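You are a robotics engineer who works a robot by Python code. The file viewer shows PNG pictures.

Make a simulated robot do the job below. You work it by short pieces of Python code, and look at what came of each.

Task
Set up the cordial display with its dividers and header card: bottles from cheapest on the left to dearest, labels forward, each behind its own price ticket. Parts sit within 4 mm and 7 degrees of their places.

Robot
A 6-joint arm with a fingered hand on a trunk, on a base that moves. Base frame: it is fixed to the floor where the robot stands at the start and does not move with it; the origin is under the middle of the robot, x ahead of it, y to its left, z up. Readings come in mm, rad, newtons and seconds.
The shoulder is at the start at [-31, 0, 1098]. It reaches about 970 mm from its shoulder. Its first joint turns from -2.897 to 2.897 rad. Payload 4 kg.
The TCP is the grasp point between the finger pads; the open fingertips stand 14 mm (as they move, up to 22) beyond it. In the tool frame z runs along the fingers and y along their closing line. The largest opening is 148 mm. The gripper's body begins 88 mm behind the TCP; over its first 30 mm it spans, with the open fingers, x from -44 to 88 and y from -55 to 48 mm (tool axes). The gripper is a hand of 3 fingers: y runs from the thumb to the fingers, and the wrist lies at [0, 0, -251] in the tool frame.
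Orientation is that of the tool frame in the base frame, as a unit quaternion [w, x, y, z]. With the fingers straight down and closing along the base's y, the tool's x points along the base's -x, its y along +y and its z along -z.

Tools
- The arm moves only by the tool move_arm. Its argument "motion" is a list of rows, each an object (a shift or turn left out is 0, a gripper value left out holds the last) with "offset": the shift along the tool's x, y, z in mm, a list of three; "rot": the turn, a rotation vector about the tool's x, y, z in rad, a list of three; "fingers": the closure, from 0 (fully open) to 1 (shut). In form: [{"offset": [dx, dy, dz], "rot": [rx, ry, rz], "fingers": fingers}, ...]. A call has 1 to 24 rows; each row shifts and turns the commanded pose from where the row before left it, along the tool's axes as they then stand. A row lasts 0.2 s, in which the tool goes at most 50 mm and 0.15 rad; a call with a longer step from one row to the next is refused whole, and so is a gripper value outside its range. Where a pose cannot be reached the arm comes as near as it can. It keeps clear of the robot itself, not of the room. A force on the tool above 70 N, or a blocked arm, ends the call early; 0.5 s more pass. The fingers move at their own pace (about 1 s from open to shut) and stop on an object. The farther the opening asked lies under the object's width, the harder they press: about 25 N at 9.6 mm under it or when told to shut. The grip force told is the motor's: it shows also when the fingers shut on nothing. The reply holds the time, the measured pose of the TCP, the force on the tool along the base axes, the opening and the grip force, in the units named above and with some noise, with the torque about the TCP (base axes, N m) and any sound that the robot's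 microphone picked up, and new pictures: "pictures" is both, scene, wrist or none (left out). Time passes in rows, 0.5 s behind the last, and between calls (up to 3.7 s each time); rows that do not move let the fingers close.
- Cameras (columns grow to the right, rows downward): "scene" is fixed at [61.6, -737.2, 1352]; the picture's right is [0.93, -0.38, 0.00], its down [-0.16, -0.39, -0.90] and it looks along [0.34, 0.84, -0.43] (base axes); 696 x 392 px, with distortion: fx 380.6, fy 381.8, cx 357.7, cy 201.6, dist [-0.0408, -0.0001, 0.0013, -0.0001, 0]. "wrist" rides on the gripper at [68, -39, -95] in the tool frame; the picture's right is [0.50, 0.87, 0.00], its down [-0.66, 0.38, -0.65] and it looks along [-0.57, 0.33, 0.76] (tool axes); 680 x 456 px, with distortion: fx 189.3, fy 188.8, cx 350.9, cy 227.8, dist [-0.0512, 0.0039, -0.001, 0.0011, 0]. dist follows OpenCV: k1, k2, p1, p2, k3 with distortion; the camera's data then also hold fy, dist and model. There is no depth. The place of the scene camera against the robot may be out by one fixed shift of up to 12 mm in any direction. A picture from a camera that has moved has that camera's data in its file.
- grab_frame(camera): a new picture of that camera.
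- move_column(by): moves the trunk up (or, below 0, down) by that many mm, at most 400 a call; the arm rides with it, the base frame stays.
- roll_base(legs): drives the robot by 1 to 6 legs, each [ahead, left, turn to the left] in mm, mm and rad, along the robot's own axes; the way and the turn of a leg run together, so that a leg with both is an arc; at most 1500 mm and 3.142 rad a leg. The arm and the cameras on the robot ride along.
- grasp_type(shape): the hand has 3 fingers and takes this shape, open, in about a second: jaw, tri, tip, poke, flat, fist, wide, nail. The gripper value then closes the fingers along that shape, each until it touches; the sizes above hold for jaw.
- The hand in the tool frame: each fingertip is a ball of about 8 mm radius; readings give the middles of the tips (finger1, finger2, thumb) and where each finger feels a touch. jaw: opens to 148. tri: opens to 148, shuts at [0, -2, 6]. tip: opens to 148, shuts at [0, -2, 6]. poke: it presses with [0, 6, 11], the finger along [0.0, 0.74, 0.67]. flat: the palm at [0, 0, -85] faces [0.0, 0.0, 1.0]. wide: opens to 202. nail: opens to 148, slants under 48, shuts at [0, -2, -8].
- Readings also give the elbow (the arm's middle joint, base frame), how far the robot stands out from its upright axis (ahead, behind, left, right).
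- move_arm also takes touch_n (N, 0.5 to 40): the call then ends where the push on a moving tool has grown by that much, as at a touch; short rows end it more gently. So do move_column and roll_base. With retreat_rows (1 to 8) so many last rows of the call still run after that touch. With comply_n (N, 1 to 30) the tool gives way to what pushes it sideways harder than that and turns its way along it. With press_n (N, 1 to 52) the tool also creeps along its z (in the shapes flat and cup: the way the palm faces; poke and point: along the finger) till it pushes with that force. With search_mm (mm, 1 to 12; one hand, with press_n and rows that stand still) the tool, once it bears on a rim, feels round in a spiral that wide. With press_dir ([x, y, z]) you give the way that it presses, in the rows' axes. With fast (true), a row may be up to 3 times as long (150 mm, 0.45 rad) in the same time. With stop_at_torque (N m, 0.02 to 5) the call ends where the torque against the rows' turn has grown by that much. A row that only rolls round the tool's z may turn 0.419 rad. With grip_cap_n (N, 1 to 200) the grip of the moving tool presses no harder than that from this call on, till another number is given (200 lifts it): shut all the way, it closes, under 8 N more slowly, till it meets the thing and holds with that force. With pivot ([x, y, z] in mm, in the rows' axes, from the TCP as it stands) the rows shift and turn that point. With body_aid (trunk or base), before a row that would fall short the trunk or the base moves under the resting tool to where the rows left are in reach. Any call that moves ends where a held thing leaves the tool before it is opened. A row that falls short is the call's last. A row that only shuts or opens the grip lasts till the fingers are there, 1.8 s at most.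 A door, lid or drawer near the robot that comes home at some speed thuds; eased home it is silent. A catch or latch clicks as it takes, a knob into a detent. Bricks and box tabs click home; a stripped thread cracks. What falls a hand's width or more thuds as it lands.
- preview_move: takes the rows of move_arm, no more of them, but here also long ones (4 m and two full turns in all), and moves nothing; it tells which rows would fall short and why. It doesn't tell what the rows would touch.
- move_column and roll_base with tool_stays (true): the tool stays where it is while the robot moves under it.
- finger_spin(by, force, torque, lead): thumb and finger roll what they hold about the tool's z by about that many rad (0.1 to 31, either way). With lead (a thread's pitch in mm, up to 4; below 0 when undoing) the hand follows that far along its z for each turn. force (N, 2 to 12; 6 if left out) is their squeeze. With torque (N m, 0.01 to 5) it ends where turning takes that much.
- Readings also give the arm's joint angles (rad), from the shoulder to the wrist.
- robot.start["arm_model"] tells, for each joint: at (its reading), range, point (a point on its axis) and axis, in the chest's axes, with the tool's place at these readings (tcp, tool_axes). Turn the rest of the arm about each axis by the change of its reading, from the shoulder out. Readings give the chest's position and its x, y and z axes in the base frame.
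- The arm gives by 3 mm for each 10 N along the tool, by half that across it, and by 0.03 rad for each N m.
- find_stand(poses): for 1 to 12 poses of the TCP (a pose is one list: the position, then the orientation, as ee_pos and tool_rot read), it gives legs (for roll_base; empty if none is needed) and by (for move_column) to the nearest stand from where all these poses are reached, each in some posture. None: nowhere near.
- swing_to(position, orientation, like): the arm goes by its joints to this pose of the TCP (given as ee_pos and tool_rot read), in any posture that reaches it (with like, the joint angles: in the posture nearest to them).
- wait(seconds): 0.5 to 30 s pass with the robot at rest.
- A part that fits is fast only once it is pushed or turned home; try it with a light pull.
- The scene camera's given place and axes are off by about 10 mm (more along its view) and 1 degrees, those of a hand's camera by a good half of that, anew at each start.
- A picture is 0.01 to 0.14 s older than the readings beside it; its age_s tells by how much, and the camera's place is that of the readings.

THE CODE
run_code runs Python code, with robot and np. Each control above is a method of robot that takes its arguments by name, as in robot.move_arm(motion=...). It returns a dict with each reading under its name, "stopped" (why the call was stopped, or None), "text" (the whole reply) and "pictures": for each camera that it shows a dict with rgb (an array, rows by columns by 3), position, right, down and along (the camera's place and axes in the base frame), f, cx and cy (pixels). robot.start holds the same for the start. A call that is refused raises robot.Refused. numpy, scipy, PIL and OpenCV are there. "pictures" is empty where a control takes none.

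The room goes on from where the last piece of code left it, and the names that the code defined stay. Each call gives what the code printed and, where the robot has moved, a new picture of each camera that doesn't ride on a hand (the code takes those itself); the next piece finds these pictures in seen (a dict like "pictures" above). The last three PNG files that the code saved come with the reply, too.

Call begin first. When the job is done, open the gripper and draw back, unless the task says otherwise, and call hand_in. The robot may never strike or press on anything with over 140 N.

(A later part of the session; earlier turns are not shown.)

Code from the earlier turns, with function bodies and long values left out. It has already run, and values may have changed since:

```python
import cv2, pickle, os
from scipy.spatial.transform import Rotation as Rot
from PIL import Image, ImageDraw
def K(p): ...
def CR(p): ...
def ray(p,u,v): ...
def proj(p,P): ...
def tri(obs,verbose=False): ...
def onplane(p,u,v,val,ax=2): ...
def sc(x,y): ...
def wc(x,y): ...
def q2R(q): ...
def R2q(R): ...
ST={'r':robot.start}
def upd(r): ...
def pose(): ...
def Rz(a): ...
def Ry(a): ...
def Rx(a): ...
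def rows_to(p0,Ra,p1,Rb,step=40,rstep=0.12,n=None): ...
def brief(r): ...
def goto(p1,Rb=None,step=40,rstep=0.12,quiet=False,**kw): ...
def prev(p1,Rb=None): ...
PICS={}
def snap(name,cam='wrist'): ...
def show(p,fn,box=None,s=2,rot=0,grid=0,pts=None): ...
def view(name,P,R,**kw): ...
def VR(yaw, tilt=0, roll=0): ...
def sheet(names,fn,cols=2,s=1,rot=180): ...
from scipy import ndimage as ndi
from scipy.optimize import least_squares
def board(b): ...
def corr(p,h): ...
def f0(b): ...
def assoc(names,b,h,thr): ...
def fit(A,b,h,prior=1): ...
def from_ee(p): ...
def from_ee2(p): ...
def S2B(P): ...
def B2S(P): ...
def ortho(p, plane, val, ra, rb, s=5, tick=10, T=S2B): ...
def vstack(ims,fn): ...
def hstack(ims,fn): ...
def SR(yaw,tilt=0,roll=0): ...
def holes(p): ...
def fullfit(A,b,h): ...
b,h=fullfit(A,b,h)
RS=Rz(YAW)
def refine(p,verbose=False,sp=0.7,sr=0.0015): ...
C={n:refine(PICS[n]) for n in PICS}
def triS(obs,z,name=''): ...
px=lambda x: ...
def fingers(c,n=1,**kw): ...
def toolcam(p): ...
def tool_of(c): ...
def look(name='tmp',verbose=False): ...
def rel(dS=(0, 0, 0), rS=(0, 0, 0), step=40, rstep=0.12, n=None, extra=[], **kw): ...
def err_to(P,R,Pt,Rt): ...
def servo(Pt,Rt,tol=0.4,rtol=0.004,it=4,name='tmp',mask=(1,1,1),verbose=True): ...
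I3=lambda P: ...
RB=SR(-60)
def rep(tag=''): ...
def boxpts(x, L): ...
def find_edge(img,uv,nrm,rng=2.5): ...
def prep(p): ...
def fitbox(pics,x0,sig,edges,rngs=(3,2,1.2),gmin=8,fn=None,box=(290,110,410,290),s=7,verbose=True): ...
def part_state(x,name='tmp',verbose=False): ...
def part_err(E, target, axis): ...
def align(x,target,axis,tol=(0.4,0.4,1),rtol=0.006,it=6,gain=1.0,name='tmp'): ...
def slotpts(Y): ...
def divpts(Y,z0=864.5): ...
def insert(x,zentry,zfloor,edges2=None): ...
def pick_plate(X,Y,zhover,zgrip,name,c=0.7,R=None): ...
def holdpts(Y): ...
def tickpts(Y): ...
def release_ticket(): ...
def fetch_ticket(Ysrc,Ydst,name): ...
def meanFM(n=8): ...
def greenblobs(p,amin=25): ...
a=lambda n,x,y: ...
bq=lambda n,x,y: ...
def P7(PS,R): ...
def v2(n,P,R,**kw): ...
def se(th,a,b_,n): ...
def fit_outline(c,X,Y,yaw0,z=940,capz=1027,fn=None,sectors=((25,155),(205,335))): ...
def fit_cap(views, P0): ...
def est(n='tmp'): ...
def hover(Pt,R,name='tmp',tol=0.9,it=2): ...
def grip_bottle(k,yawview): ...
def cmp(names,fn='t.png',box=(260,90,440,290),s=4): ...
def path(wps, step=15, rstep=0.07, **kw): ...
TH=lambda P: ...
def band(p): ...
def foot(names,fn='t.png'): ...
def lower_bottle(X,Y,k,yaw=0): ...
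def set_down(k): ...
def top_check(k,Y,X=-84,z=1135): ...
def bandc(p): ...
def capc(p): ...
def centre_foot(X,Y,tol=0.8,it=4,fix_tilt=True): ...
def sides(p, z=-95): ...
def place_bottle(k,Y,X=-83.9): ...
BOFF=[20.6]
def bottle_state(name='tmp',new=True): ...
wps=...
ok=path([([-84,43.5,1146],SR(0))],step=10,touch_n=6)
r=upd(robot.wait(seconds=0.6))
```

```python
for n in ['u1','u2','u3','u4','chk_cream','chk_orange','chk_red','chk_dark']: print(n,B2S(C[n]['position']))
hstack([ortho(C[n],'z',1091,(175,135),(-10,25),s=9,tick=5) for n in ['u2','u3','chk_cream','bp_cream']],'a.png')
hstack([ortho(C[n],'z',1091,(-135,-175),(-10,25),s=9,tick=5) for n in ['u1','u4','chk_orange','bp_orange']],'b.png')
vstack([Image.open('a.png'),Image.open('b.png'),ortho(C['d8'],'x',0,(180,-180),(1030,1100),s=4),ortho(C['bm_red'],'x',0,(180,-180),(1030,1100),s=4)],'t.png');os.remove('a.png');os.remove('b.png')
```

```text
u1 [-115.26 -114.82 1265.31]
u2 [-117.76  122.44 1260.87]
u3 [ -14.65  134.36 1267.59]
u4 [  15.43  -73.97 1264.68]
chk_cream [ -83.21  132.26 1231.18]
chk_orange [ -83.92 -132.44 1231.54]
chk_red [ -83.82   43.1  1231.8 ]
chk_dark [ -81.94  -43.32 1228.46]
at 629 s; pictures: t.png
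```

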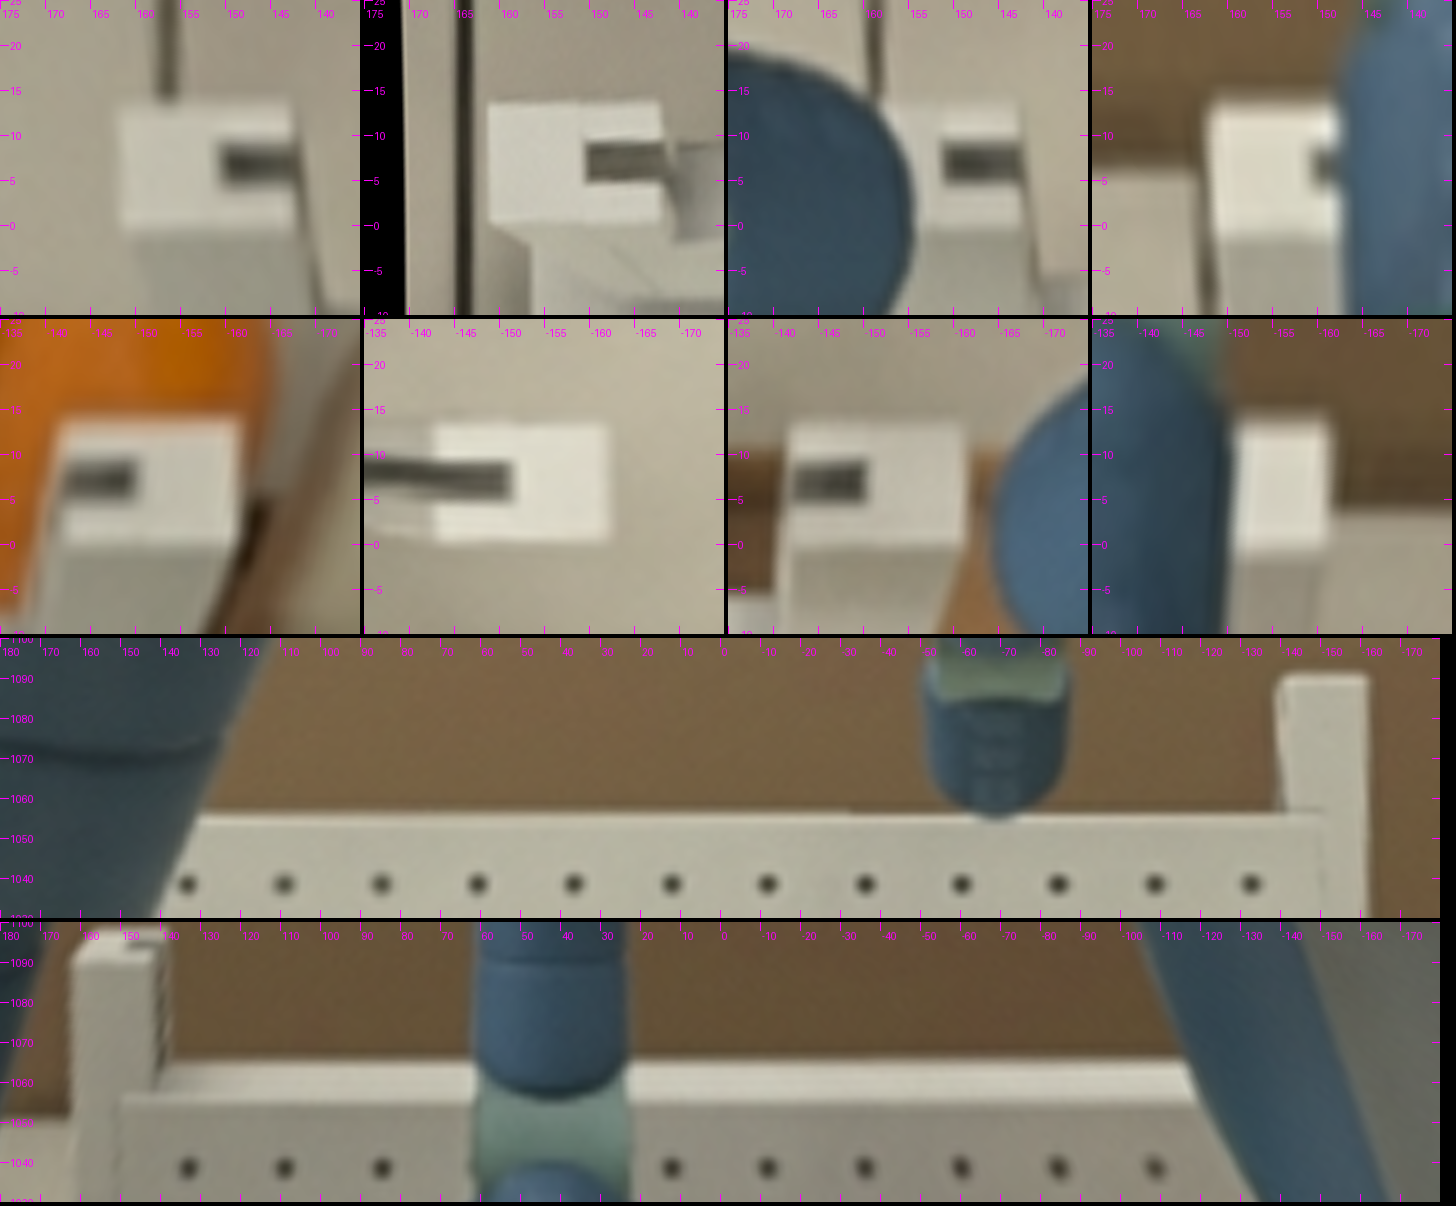

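```python
def fit_cap2(views,P0,z0=1067.3):
    x=np.r_[P0[:2],z0,16.2];imgs=[prep(c) for c in views]
    f=lambda x,t:S2B([x[0]+x[3]*np.cos(t),x[1]+x[3]*np.sin(t),x[2]])
    for rng in (3,1.5):
        O=[]
        for c,img in zip(views,imgs):
            cs=B2S(c['position']);d=cs[:2]-x[:2];full=np.linalg.norm(d)<12;a0=np.arctan2(d[1],d[0])
            for t in (np.linspace(0,2*np.pi,72,endpoint=False) if full else a0+np.pi+np.linspace(-1.3,1.3,24)):
                a,b_=proj(c,[f(x,t),f(x,t+.01)]);dd=(b_-a)/np.linalg.norm(b_-a);nr=np.array([-dd[1],dd[0]])
                if not(3<a[0]<676 and 3<a[1]<452): continue
                e=find_edge(img,a,nr,rng)
                if e and e[1]>8: O.append((c,t,a+e[0]*nr,nr))
        s=least_squares(lambda x:np.r_[np.array([(proj(c,f(x,t))[0]-uv)@nr for c,t,uv,nr in O])/0.5,(x[2]-z0)/0.3],x,loss='cauchy');x=s.x
    print('cap',x,len(O),np.median(np.abs(s.fun*.5)).round(2));return x
CAPN={}
for k,Y,vs in [('cream',132.4,['chk_cream']),('red',43.2,['chk_red']),('dark',-43.3,['chk_dark']),('orange',-133.6,['chk_orange'])]:
    CAPN[k]=fit_cap2([C[n] for n in vs],[-84,Y])
ok=path([([-60,0,1165],SR(0)),([-200,-250,1150],SR(0)),([-210,-405,1050],SR(0,15))],step=35,rstep=0.12)
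r=upd(robot.grasp_type(shape='jaw'))
v2('v1',[-200,-405,960],SR(0,20))
v2('v2',[-190,-310,960],SR(0,20))
v2('v3',[-190,-490,960],SR(0,20))
vstack([ortho(C[n],'x',-104,(-240,-570),(825,915),s=4.5) for n in ['v1','v2','v3']],'t.png')
```

```text
cap [ -84.9   132.54 1067.3    16.34] 72 0.12
cap [ -84.32   42.84 1067.3    16.38] 72 0.13
cap [ -83.58  -43.22 1067.3    16.37] 72 0.19
cap [ -84.42 -133.61 1067.3    16.3 ] 72 0.12
pos [307.5, -203.2, 1050.5] q [0.128, 0.332, 0.934, 0.024] F [-0.5, 0.5, -0.1] M [-0.02, 0.03, -0.01] gap 46.2 grip 0.1 stop None J [0.993, 0.145, 0.0, 2.21, 0.489, 0.651, -2.407]
v1 pos [315.8, -206.3, 960.0] q [0.169, 0.327, 0.929, 0.029] F [-0.4, -0.1, 0.2] M [-0.03, 0.05, 0.0] gap 147.2 grip 0.0 stop None J [1.002, 0.356, 0.0, 2.297, 0.995, 0.429, -2.957]
no board 5
v2 pos [343.5, -115.2, 962.3] q [0.169, 0.33, 0.928, 0.033] F [-0.4, 0.4, 0.4] M [0.0, 0.01, -0.01] gap 147.2 grip 0.0 stop None J [0.794, 0.234, 0.0, 2.496, 1.258, 0.319, -3.03]
v3 pos [313.9, -287.4, 955.8] q [0.174, 0.33, 0.927, 0.032] F [0.4, 0.4, 0.3] M [-0.01, -0.01, 0.0] gap 147.2 grip 0.1 stop None J [1.084, 0.496, 0.0, 2.053, 0.836, 0.531, -2.845]
board 18 [0.39 0.65 0.13] [-0.08  0.01 -0.07] rms 0.087
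at 640 s; pictures: scene, t.png
```

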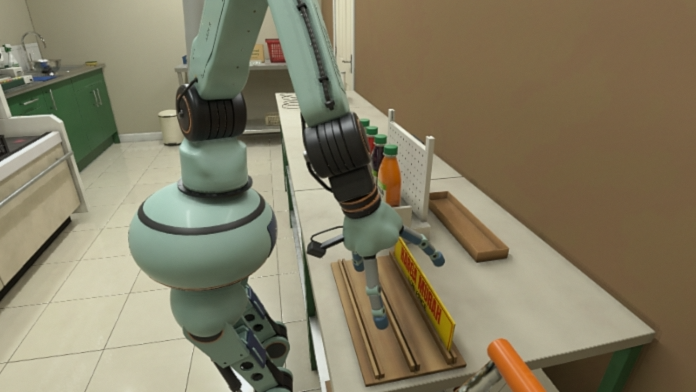

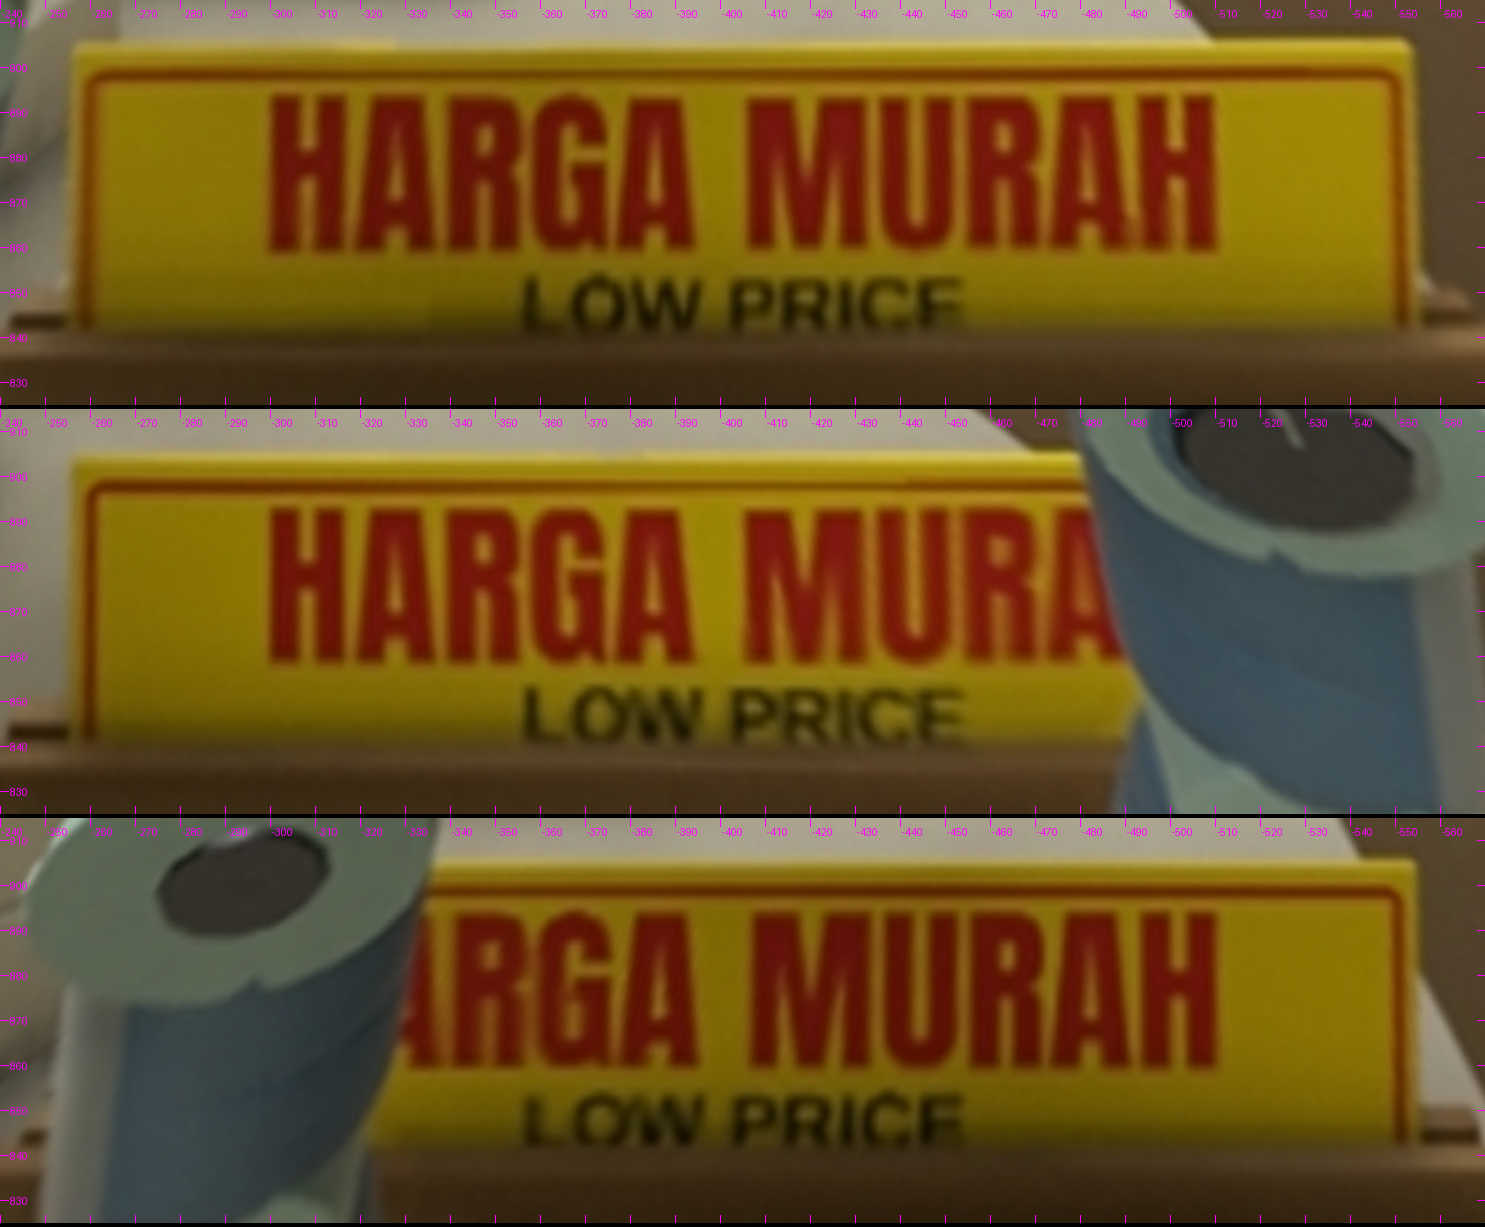

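```python
ok=path([([-170,-440,1010],SR(-10,5)),([-110,-405,990],RB)],step=25,rstep=0.08)
fingers(0.55)
P=hover([-105.5,-405.3,930],RB,'w1')
r=rel((0,0,890-P[2]),step=6,touch_n=4);print(brief(r),r.get('touch'))
print(est('w2')[0])
if not r['stopped']:
    r=fingers(1.0);r=upd(robot.wait(seconds=0.8));print(brief(r),r.get('mean force'),r.get('touch'),r['fingertips'])
    print(est('w3')[0])
cmp(['w2','w3'],box=(240,0,480,300),s=3.2)
```

```text
pos [403.1, -218.9, 993.0] q [0.003, 0.761, 0.649, 0.0] F [-1.7, 0.1, 0.5] M [-0.02, 0.03, 0.05] gap 147.2 grip 0.0 stop None J [0.698, 0.449, 0.0, 1.878, 0.08, 0.747, -0.75]
0.55 gap 66.8 grip 0.0 [[34.9, 19.7, 5.0], [-35.3, 19.9, 6.0], [0.4, -41.1, 5.0]] None
 hover [-104.75 -406.75  929.07] [ 0.02 -0.12 -0.16]
 hover [-105.24 -404.16  930.42] [ 0.03 -0.05 -0.13]
 hover [-105.85 -406.01  929.25]
pos [411.2, -219.1, 889.3] q [-0.001, 0.762, 0.648, 0.001] F [-0.2, 0.5, 0.4] M [0.02, -0.02, 0.01] gap 66.9 grip 0.1 stop None J [0.675, 0.658, 0.0, 1.878, 0.105, 0.546, -0.759] None
[-104.61 -404.65  890.05]
1.0 gap 1.7 grip 25.2 [[6.6, 3.9, 4.7], [-4.0, 3.7, 5.5], [-0.4, -9.4, 6.1]] None
pos [411.0, -219.0, 889.5] q [0.0, 0.762, 0.648, 0.002] F [0.2, -0.2, -0.7] M [-0.02, -0.07, -0.02] gap 1.1 grip 25.2 stop None J [0.677, 0.656, 0.0, 1.881, 0.108, 0.543, -0.761] [1.01, 0.03, 0.17] [None, None, [0.1, -3.9, 5.0]] [[5.7, 5.7, 5.5], [-3.6, 5.0, 6.2], [0.1, -8.0, 4.4]]
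[-104.83 -404.61  890.29]
at 654 s; pictures: scene, t.png
```

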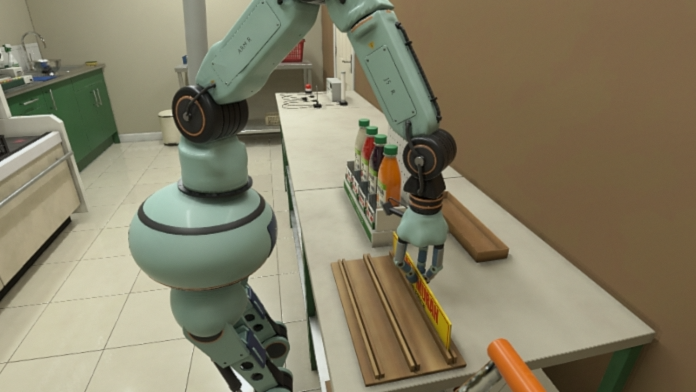

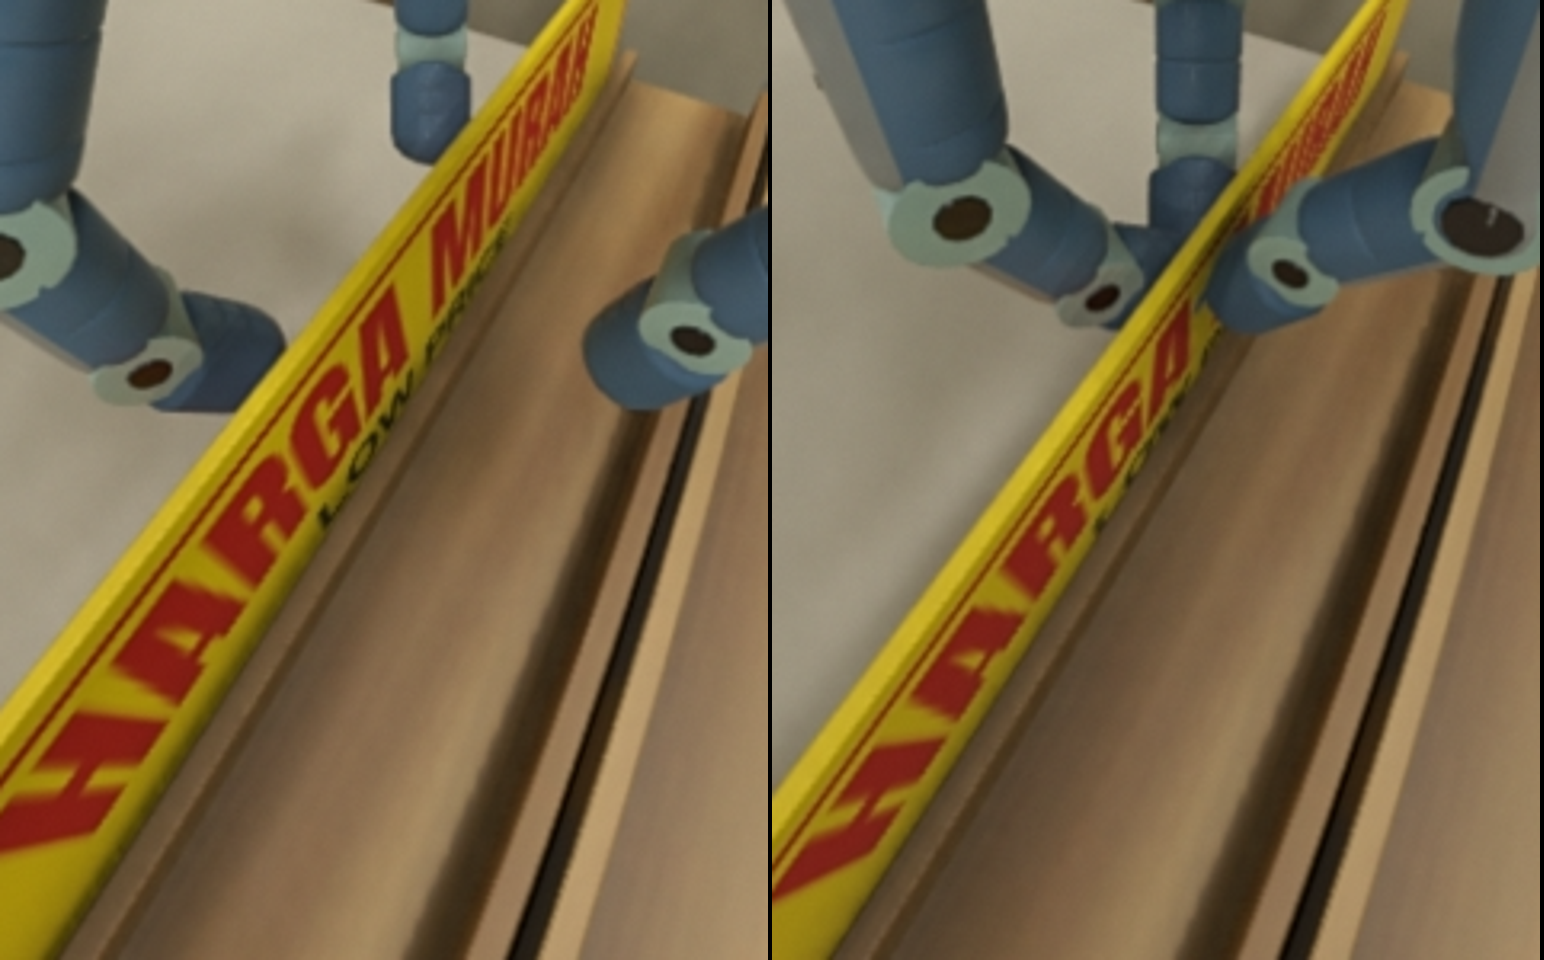

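```python
r=rel((-1,0,25),step=4,touch_n=8);print(brief(r))
r=rel((0,0,60),step=10);r=upd(robot.wait(seconds=1));print(brief(r),r.get('mean force'))
look('w4')
r=rel((60,0,100),step=12);r=upd(robot.wait(seconds=1));print(brief(r),r.get('mean force'))
look('w5')
cmp(['w4','w5'],box=(260,0,490,330),s=3.3)
```

```text
pos [409.9, -218.8, 916.2] q [-0.001, 0.762, 0.648, 0.002] F [-0.3, 0.5, -1.3] M [-0.01, -0.01, 0.0] gap 1.1 grip 25.0 stop None J [0.679, 0.604, 0.0, 1.883, 0.098, 0.595, -0.752]
pos [408.9, -220.0, 975.1] q [-0.001, 0.762, 0.648, 0.002] F [-0.2, 0.0, -0.3] M [0.0, 0.03, 0.0] gap 1.1 grip 24.9 stop None J [0.688, 0.489, 0.0, 1.868, 0.084, 0.724, -0.742] [0.05, 0.08, -0.31]
pos [468.4, -228.0, 1074.5] q [-0.001, 0.762, 0.648, 0.002] F [0.1, -0.2, -0.9] M [0.02, -0.01, 0.03] gap 1.1 grip 24.9 stop None J [0.625, 0.445, 0.0, 1.592, 0.059, 1.04, -0.648] [0.09, -0.14, -0.29]
at 662 s; pictures: scene, t.png
```

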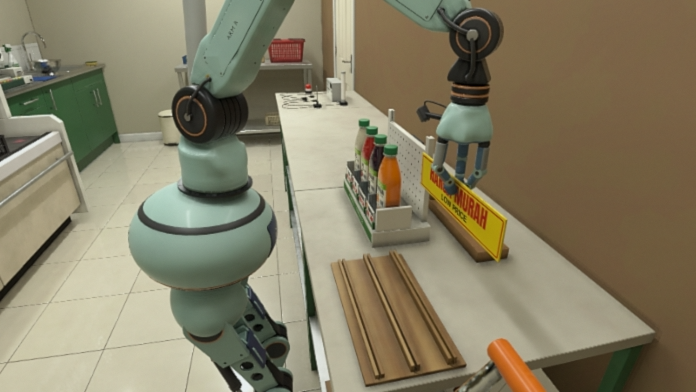

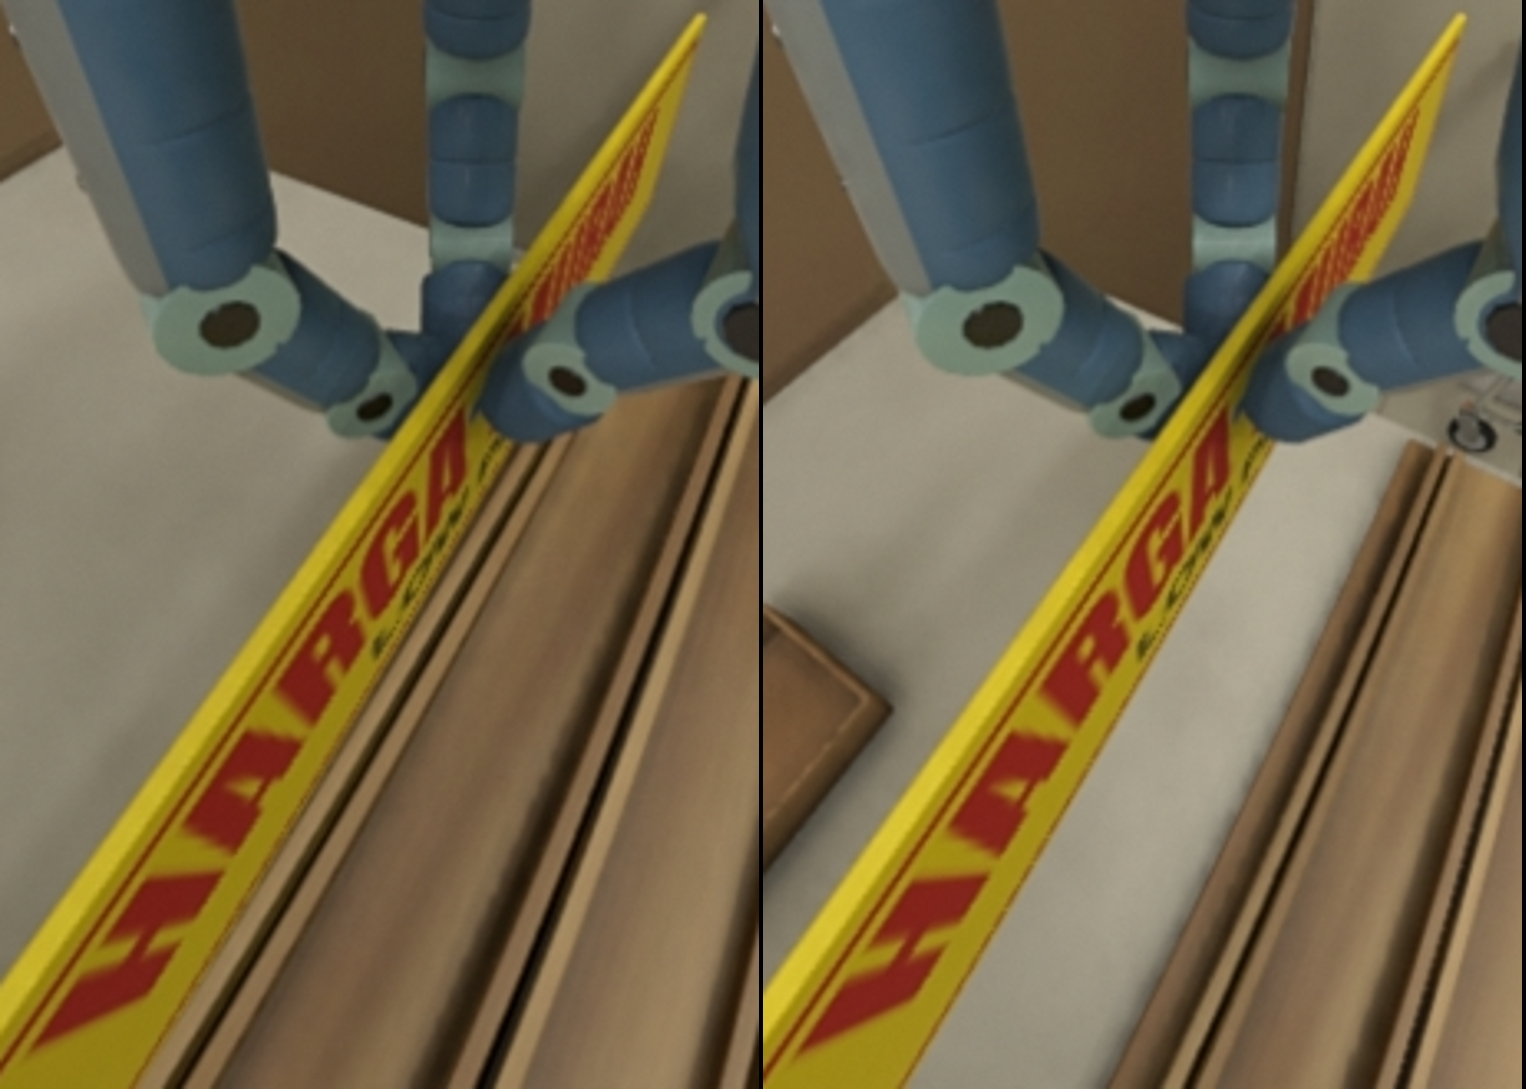

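```python
HL=299.4
def redness(p):
    im=p['rgb'].astype(float);return (im[...,0]-im[...,1])/(im[...,0]+im[...,1]+10)
def samp(img,uv,o=1): return ndi.map_coordinates(img,[uv[:,1],uv[:,0]],order=o,mode='nearest')
def rackcard(a,d): # front face in the rack: a along +Y from the middle, d down from the top edge
    ln=np.radians(5.8);return S2B(np.c_[-103.0-d*np.sin(ln),-405.35+a,904.0-d*np.cos(ln)])
aa,dd=np.meshgrid(np.arange(-155,155,0.5),np.arange(-4,58,0.5))
TP={n:samp(redness(C[n]),proj(C[n],rackcard(aa.ravel(),dd.ravel())),3).reshape(aa.shape) for n in ['v1','v2','v3']}
for n in TP:
    row=TP[n][(dd[:,0]>14)&(dd[:,0]<40)].mean(0);A_=aa[0]
    def cen(lo,hi):
        m=(A_>lo)&(A_<hi);w=np.clip(row[m]-np.median(row[(A_>112)&(A_<138)] if lo>0 else row[(A_<-112)&(A_>-138)])-0.03,0,None);return (w*A_[m]).sum()/w.sum()
    col=TP[n][:,(A_>-60)&(A_<60)].mean(1);D_=dd[:,0];m=(D_>1)&(D_<8.5);w=np.clip(col[m]-col[m].min()-0.03,0,None)
    print(n,'border L',round(cen(140,148.5),2),'border R',round(cen(-148.5,-140),2),'H',round(cen(87,110),2),'lastH',round(cen(-110,-87.3),2),'top border d',round((w*D_[m]).sum()/w.sum(),2))
EH=[((1,-1,1),(-1,-1,1),0.13,0.48,40),
    ((1,1,0),(-1,1,0),0.19,0.97,60),
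    ((-1,-1,0),(-1,-1,1),0.06,0.9,14),
    ((1,-1,1),(-1,-1,1),0.86,0.98,6),
    ((-1,-1,0),(-1,1,0),0.4,0.6,2)]
xh=fitbox(PICS['w5'],[-0.7,-2.8,-14,0,0,0,HL,75,2.8],[1,3,1,.03,.005,.02,.3,2,.3],EH,fn='t.png',box=(270,0,490,340),s=4)
```

```text
v1 border L 144.22 border R -143.99 H 96.25 lastH -95.49 top border d 5.97
code90:13: RuntimeWarning: invalid value encountered in scalar divide
  m=(A_>lo)&(A_<hi);w=np.clip(row[m]-np.median(row[(A_>112)&(A_<138)] if lo>0 else row[(A_<-112)&(A_>-138)])-0.03,0,None);return (w*A_[m]).sum()/w.sum()
v2 border L 144.92 border R -147.34 H 97.08 lastH nan top border d 6.38
v3 border L 145.27 border R -144.8 H nan lastH -96.39 top border d 5.58
box [ -0.42  -1.96 -12.54] rot deg [-1.66 -0.03 -1.67] WHT [299.39  77.18   2.65] | edges [(40, -0.02, 0.08), (60, -0.01, 0.12), (14, -0.01, 0.17), (6, -0.02, 0.06), (2, -0.01, 0.0)]
 bottom ends [ 149.2    -4.44   64.76 -150.06    4.26   64.47]
at 662 s; pictures: t.png
```

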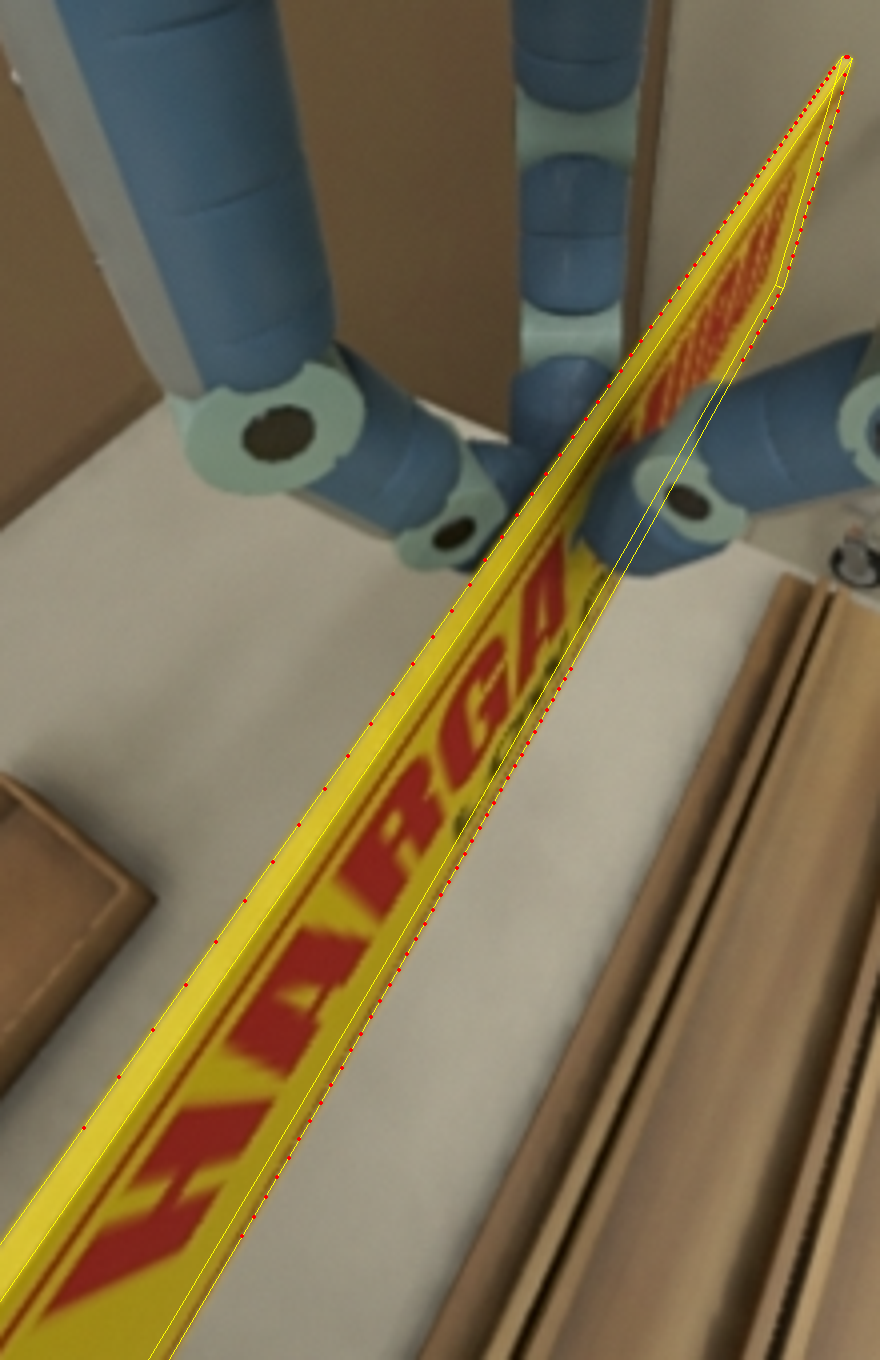

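```python
TPL=TP['v1']
def tpl(a,d): return ndi.map_coordinates(TPL,[(d+4)*2,(a/1.0052+0.11+155)*2],order=1,mode='nearest')
ga,gd=np.meshgrid(np.r_[np.arange(14,104,0.75)],np.arange(2.5,49,1.0));ga=ga.ravel();gd=gd.ravel()
def card_fit(p,x0,sig,edges=EH,verbose=True,d0=0.6):
    tc=toolcam(p);img=prep(p);red=ndi.gaussian_filter(redness(p),0.8);x=np.r_[x0,d0,1,0];x0=x.copy();sig=np.r_[sig,0.7,0.3,0.1]
    T0=tpl(ga,gd)
    def facepts(x): return boxpts(x,np.c_[ga/(x[6]/2),-np.ones(len(ga)),(gd-x[9])/x[7]])
    for rng in (2.5,1.5,1.2):
        Ls=[];UV=[];NR=[];EI=[]
        for ei,(a,b_,t0,t1,n) in enumerate(edges):
            a=np.array(a,float);b_=np.array(b_,float)
            for t in np.linspace(t0,t1,n):
                L=a+(b_-a)*t;q=proj(tc,boxpts(x,[L,L+(b_-a)*0.01]));d=q[1]-q[0];d/=np.linalg.norm(d);nr=np.array([-d[1],d[0]])
                if not(3<q[0,0]<676 and 3<q[0,1]<452): continue
                e=find_edge(img,q[0],nr,rng)
                if e is None or e[1]<8: continue
                Ls.append(L);UV.append(q[0]+e[0]*nr);NR.append(nr);EI.append(ei)
        Ls=np.array(Ls);UV=np.array(UV);NR=np.array(NR);EI=np.array(EI)
        uv=proj(tc,facepts(x));ok=(uv[:,1]>2)
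        def f(x):
            ph=(samp(red,proj(tc,facepts(x))[ok])-(x[10]*T0[ok]+x[11]))/0.25
            return np.r_[((proj(tc,boxpts(x,Ls))-UV)*NR).sum(1)/0.3,ph,(x-x0)/sig]
        sol=least_squares(f,x,loss='soft_l1',x_scale=sig,diff_step=None);x=sol.x
    res=sol.fun[:len(Ls)]*0.3
    if verbose:
        print('card',x[:3],'rot',np.degrees(x[3:6]),'WHT',x[6:9],'d0,g,o',x[9:],'photo rms',(sol.fun[len(Ls):-12].std()*.25).round(3),[(int((EI==i).sum()),round(float(np.median(res[EI==i])),2)) for i in range(len(edges)) if (EI==i).any()])
        print('  ends',boxpts(x,[[1,0,1],[-1,0,1]]).ravel())
    return x[:9]
xh0=xh.copy();xh0[7]=75.5;xh0[2]=-13.5;xh0[6]=299.3
for n in ['w5','w4']:
    xh=card_fit(PICS[n],xh0,[2,3,1.5,.03,.01,.02,.01,.4,.2])
xh=card_fit(PICS['w5'],xh0,[2,3,1.5,.03,.01,.02,.01,.4,.2])
```

```text
card [  0.54  -2.67 -14.35] rot [-1.13  0.53 -1.87] WHT [299.3   72.33   2.41] d0,g,o [-0.79  0.8   0.03] photo rms 0.05 [(40, -0.01), (60, 0.01), (14, -0.08), (6, -0.22), (2, -0.03)]
  ends [ 150.66   -6.42   56.63 -148.47    3.36   59.32]
card [  0.5   -2.68 -14.44] rot [-1.09  0.6  -1.64] WHT [299.3  75.6   2.3] d0,g,o [-0.77  0.82  0.03] photo rms 0.05 [(40, 0.08), (60, -0.03), (14, -0.04), (6, 0.2), (2, -0.22)]
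  ends [ 150.73   -5.84   59.64 -148.43    2.78   62.67]
card [  0.54  -2.67 -14.35] rot [-1.13  0.53 -1.87] WHT [299.3   72.33   2.41] d0,g,o [-0.79  0.8   0.03] photo rms 0.05 [(40, -0.01), (60, 0.01), (14, -0.08), (6, -0.22), (2, -0.03)]
  ends [ 150.66   -6.42   56.63 -148.47    3.36   59.32]
at 662 s; pictures: none, as the robot has not moved
```

```python
for n in ['w2','w3']:
    P,R=tool_of(C[n]);print(n,B2S(P),'tool x in S',np.round(RS.T@R[:,0],4),'tool z',np.round(RS.T@R[:,2],4))
EH3=[EH[1],((-1,-1,0),(-1,-1,1),0.06,0.6,10),EH[4]]
for n in ['w3','w4','w5']:
    x0=xh0.copy();x0[5]=0 if n=='w3' else x0[5];x0[3]=-0.03 if n=='w3' else x0[3]
    card_fit(PICS[n],x0,[2,3,1.5,.03,.01,.02,.01,.01,.01],edges=EH3)
x0=xh0.copy();x0[1]=1;x0[3]=np.radians(5.8);x0[5]=0
card_fit(PICS['w2'],x0,[2,3,1.5,.03,.01,.02,.01,.01,.01],edges=EH3)
vstack([ortho(toolcam(PICS['w5']),'y',-4.5,(125,0),(-20,70),s=8,tick=5,T=lambda P:(P-[0,-4.5,0])@Rot.from_rotvec(xh0[3:6]).as_matrix().T+[0,-3.9,0]).transpose(Image.FLIP_TOP_BOTTOM)],'t.png')
```

```text
w2 [-104.55 -405.06  890.55] tool x in S [0. 1. 0.] tool z [-0.  0. -1.]
w3 [-104.78 -405.05  890.82] tool x in S [0. 1. 0.] tool z [-0.  0. -1.]
card [  0.51  -2.78 -13.62] rot [-2.97  0.11 -0.34] WHT [299.3   75.5    2.65] d0,g,o [0.05 0.78 0.04] photo rms 0.051 [(60, -0.02), (10, -0.17), (2, -0.47)]
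  ends [ 150.28   -0.46   61.54 -149.01    1.31   62.05]
card [  0.55  -2.56 -13.69] rot [-1.15  0.4  -1.56] WHT [299.3   75.5    2.65] d0,g,o [0.02 0.82 0.03] photo rms 0.05 [(60, -0.03), (10, -0.17), (2, -0.51)]
  ends [ 150.6    -5.41   60.78 -148.58    2.75   62.81]
card [  0.59  -2.58 -13.73] rot [-0.95  0.41 -1.85] WHT [299.3   75.5    2.65] d0,g,o [0.1  0.81 0.03] photo rms 0.05 [(60, -0.03), (10, -0.16), (2, -0.35)]
  ends [ 150.62   -6.4    60.73 -148.52    3.29   62.79]
card [ -0.1    2.67 -12.69] rot [ 2.75 -0.17 -0.32] WHT [299.3   75.5    2.65] d0,g,o [0.33 0.97 0.01] photo rms 0.048 [(60, -0.01), (10, -0.18), (2, -0.73)]
  ends [ 149.35   -1.2    63.16 -149.94    0.51   62.31]
at 662 s; pictures: t.png
```

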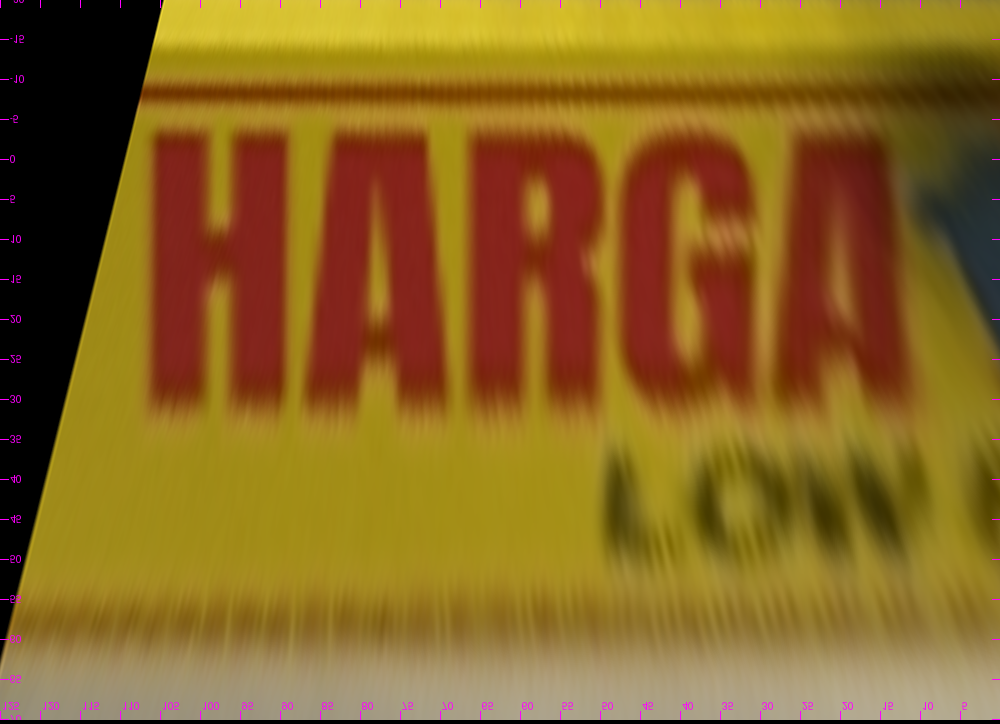

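```python
RH=RS@Rz(-1.8)@RS.T@RB
P,R=tool_of(C['w5'])
print('card dir with RH', (RS.T@RH@(boxpts(xh,[1,0,1])-boxpts(xh,[-1,0,1])).T).ravel())
ok=path([([-30,-400,1195],RH),([8,0,1195],RH)],step=12)
r=upd(robot.wait(seconds=1))
look('x1',True)
show(C['x1'],'t.png',box=(200,0,500,340),s=4,rot=180,pts=S2B([[X,Y,1090.5] for X in (0.2,4.7,9.2,13.6) for Y in(-142,-161.5)]+[[X,Y,1054.7] for X in (0,13.6) for Y in range(-140,141,20)]+[list(CAPN[k][:3]) for k in CAPN]))
```

```text
card dir with RH [ -0.38 299.29   2.69]
pos [584.5, 162.1, 1195.8] q [-0.003, 0.77, 0.638, -0.002] F [0.2, 0.1, -0.7] M [0.02, 0.0, -0.01] gap 1.1 grip 25.4 stop None J [-0.208, 0.26, 0.0, 1.499, -0.014, 1.307, 0.244]
no board 8
at 672 s; pictures: scene, t.png
```

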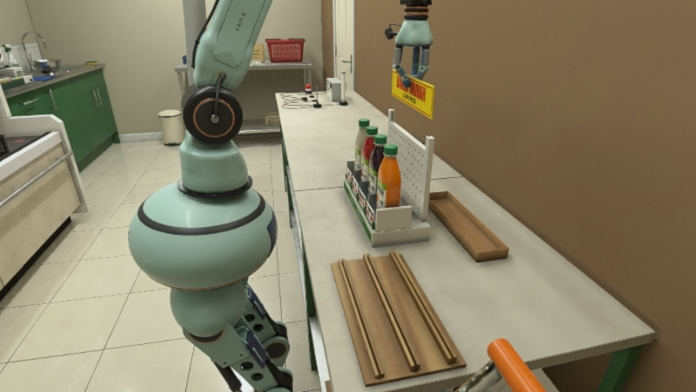

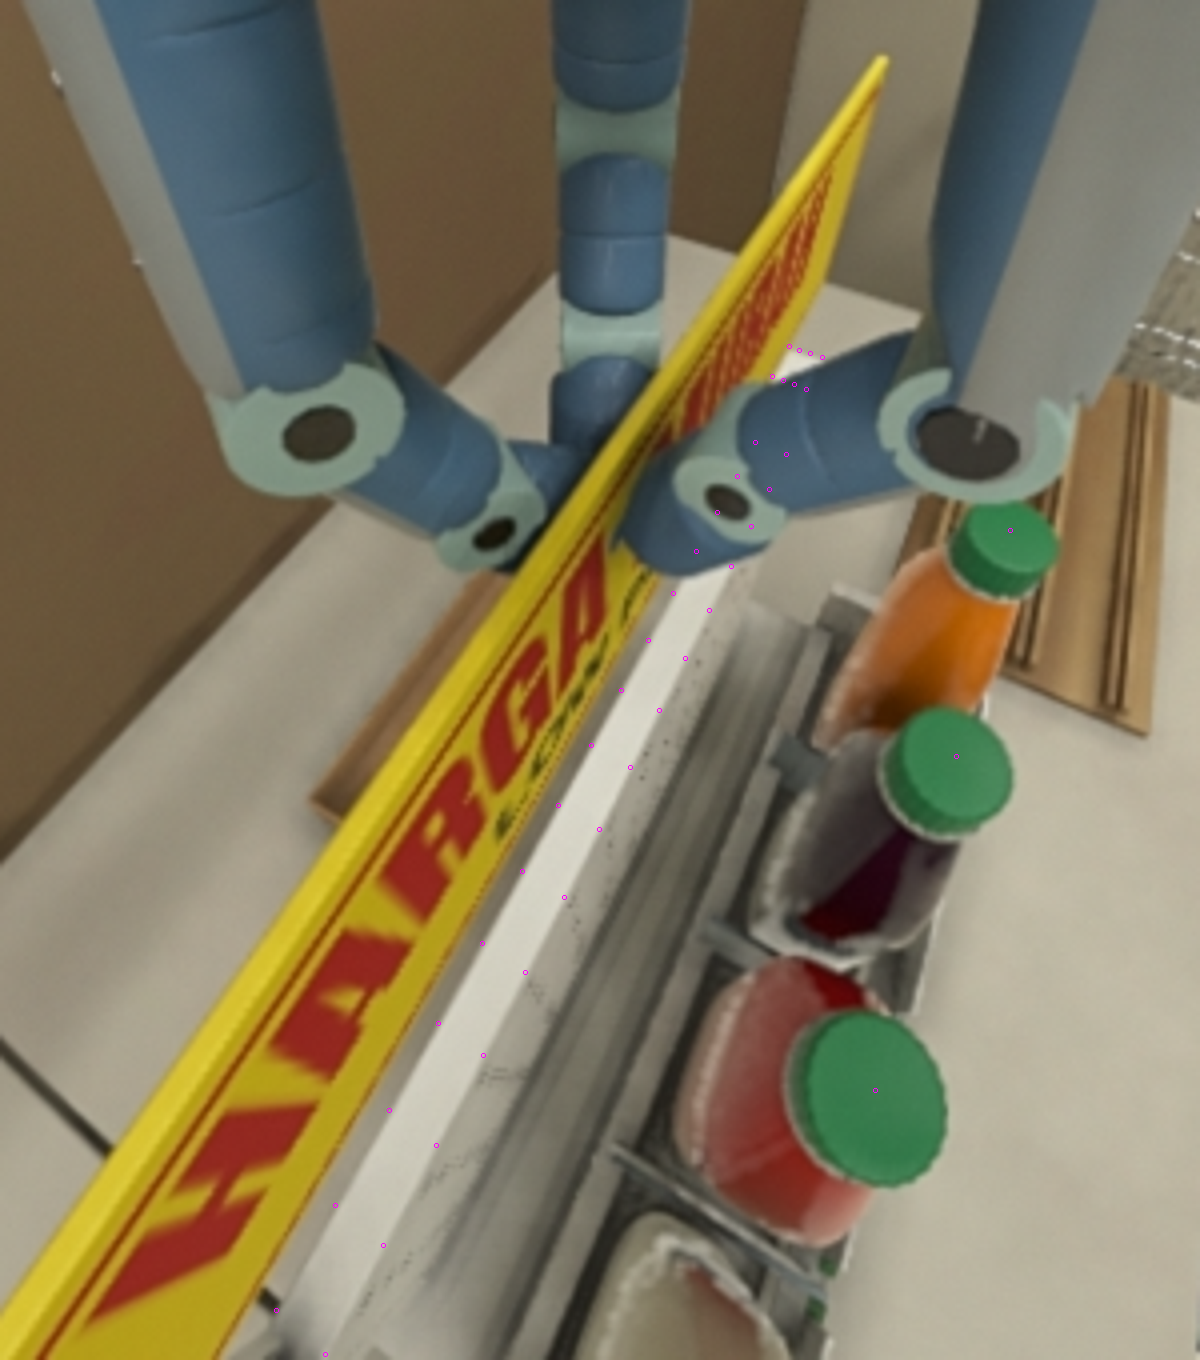

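```python
def refine2(p,verbose=True,back=True,hide=None):
    q=corr(p,h);img=prep(p);x=np.zeros(6)
    cs=B2S(q['position'])
    S=[] # (point, tangent point, group)
    for k in ['red','dark','orange']:
        c=CAPN[k];d=cs[:2]-c[:2];a0=np.arctan2(d[1],d[0])
        for t in a0+np.pi+np.linspace(-1.5,1.5,24):
            f=lambda t:[c[0]+16.3*np.cos(t),c[1]+16.3*np.sin(t),c[2]];S.append((f(t),f(t+.01),k))
    for Y in np.linspace(-45,125,35):
        S.append(([0.1,Y,1054.7],[0.1,Y+1,1054.7],'front'))
        if back: S.append(([13.7,Y,1054.7],[13.7,Y+1,1054.7],'back'))
    A_=S2B([s[0] for s in S]);B_=S2B([s[1] for s in S]);G=np.array([s[2] for s in S])
    for rng in (2.5,1.3):
        qq=corr(q,x);a=proj(qq,A_);d=proj(qq,B_)-a;d/=np.linalg.norm(d,axis=1)[:,None];nr=np.c_[-d[:,1],d[:,0]]
        I=[];UV=[]
        for i in range(len(a)):
            if not(4<a[i,0]<676 and 4<a[i,1]<452): continue
            if a[i,1]>193 and a[i,0]<345 and G[i] in('front','back'): continue
            if a[i,1]>208 and G[i]=='orange': continue
            e=find_edge(img,a[i],nr[i],rng)
            if e and e[1]>6: I.append(i);UV.append(a[i]+e[0]*nr[i])
        I=np.array(I);UV=np.array(UV)
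        s=least_squares(lambda x:np.r_[((proj(corr(q,x),A_[I])-UV)*nr[I]).sum(1)/0.5,x[:3]/0.7,x[3:]/0.0015],x,loss='soft_l1',x_scale=[1]*3+[.003]*3);x=s.x
    res=s.fun[:len(I)]*.5
    if verbose: print('  ref2',RS.T@CR(q).T@x[:3],np.degrees(x[3:]),{g:(int((G[I]==g).sum()),round(float(np.median(res[G[I]==g])),2),round(float(res[G[I]==g].std()),2)) for g in set(G[I])})
    return corr(q,x)
EHB=[((1,-1,1),(-1,-1,1),0.13,0.48,40),((1,1,0),(-1,1,0),0.19,0.97,60),((-1,-1,0),(-1,-1,1),0.06,0.7,12),((-1,-1,0),(-1,1,0),0.4,0.6,2)]
def card_state(name='tmp',new=True,back=True,edges=EHB):
    global xh
    if new: snap(name)
    C[name]=refine2(PICS[name],back=back)
    x0=xh.copy();x0[6:9]=[299.3,75.5,2.65]
    xh=card_fit(PICS[name],x0,[2,3,1.5,.03,.02,.02,.001,.001,.001],edges=edges)
    P,R=tool_of(C[name]);E=B2S(boxpts(xh,[[1,0,1],[-1,0,1],[0,0,0]])@R.T+P)
    print('  ENDS',E[0],E[1],'top',E[2],'F',ST['r']['force']);return E,B2S(P)
E,P=card_state('x1',False)
```

```text
ref2 [ 0.41 -0.68  1.02] [-0.   -0.    0.01] {np.str_('orange'): (8, -0.17, 0.18), np.str_('front'): (35, -0.05, 0.11), np.str_('back'): (35, -0.08, 0.17), np.str_('dark'): (24, 0.13, 0.17), np.str_('red'): (24, -0.02, 0.15)}
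card [  0.55  -2.67 -14.79] rot [-1.54  0.67 -2.23] WHT [299.3   75.5    2.65] d0,g,o [-1.2   0.8   0.04] photo rms 0.055 [(40, 0.13), (60, 0.04), (12, 0.04), (2, 0.09)]
  ends [ 150.82   -6.9    59.02 -148.24    4.79   62.34]
  ENDS [   5.    150.36 1137.36] [   7.7  -148.9  1132.95] top [   4.83   -0.4  1210.63] F [0.7, -0.4, 0.7]
at 672 s; pictures: none, as the robot has not moved
```

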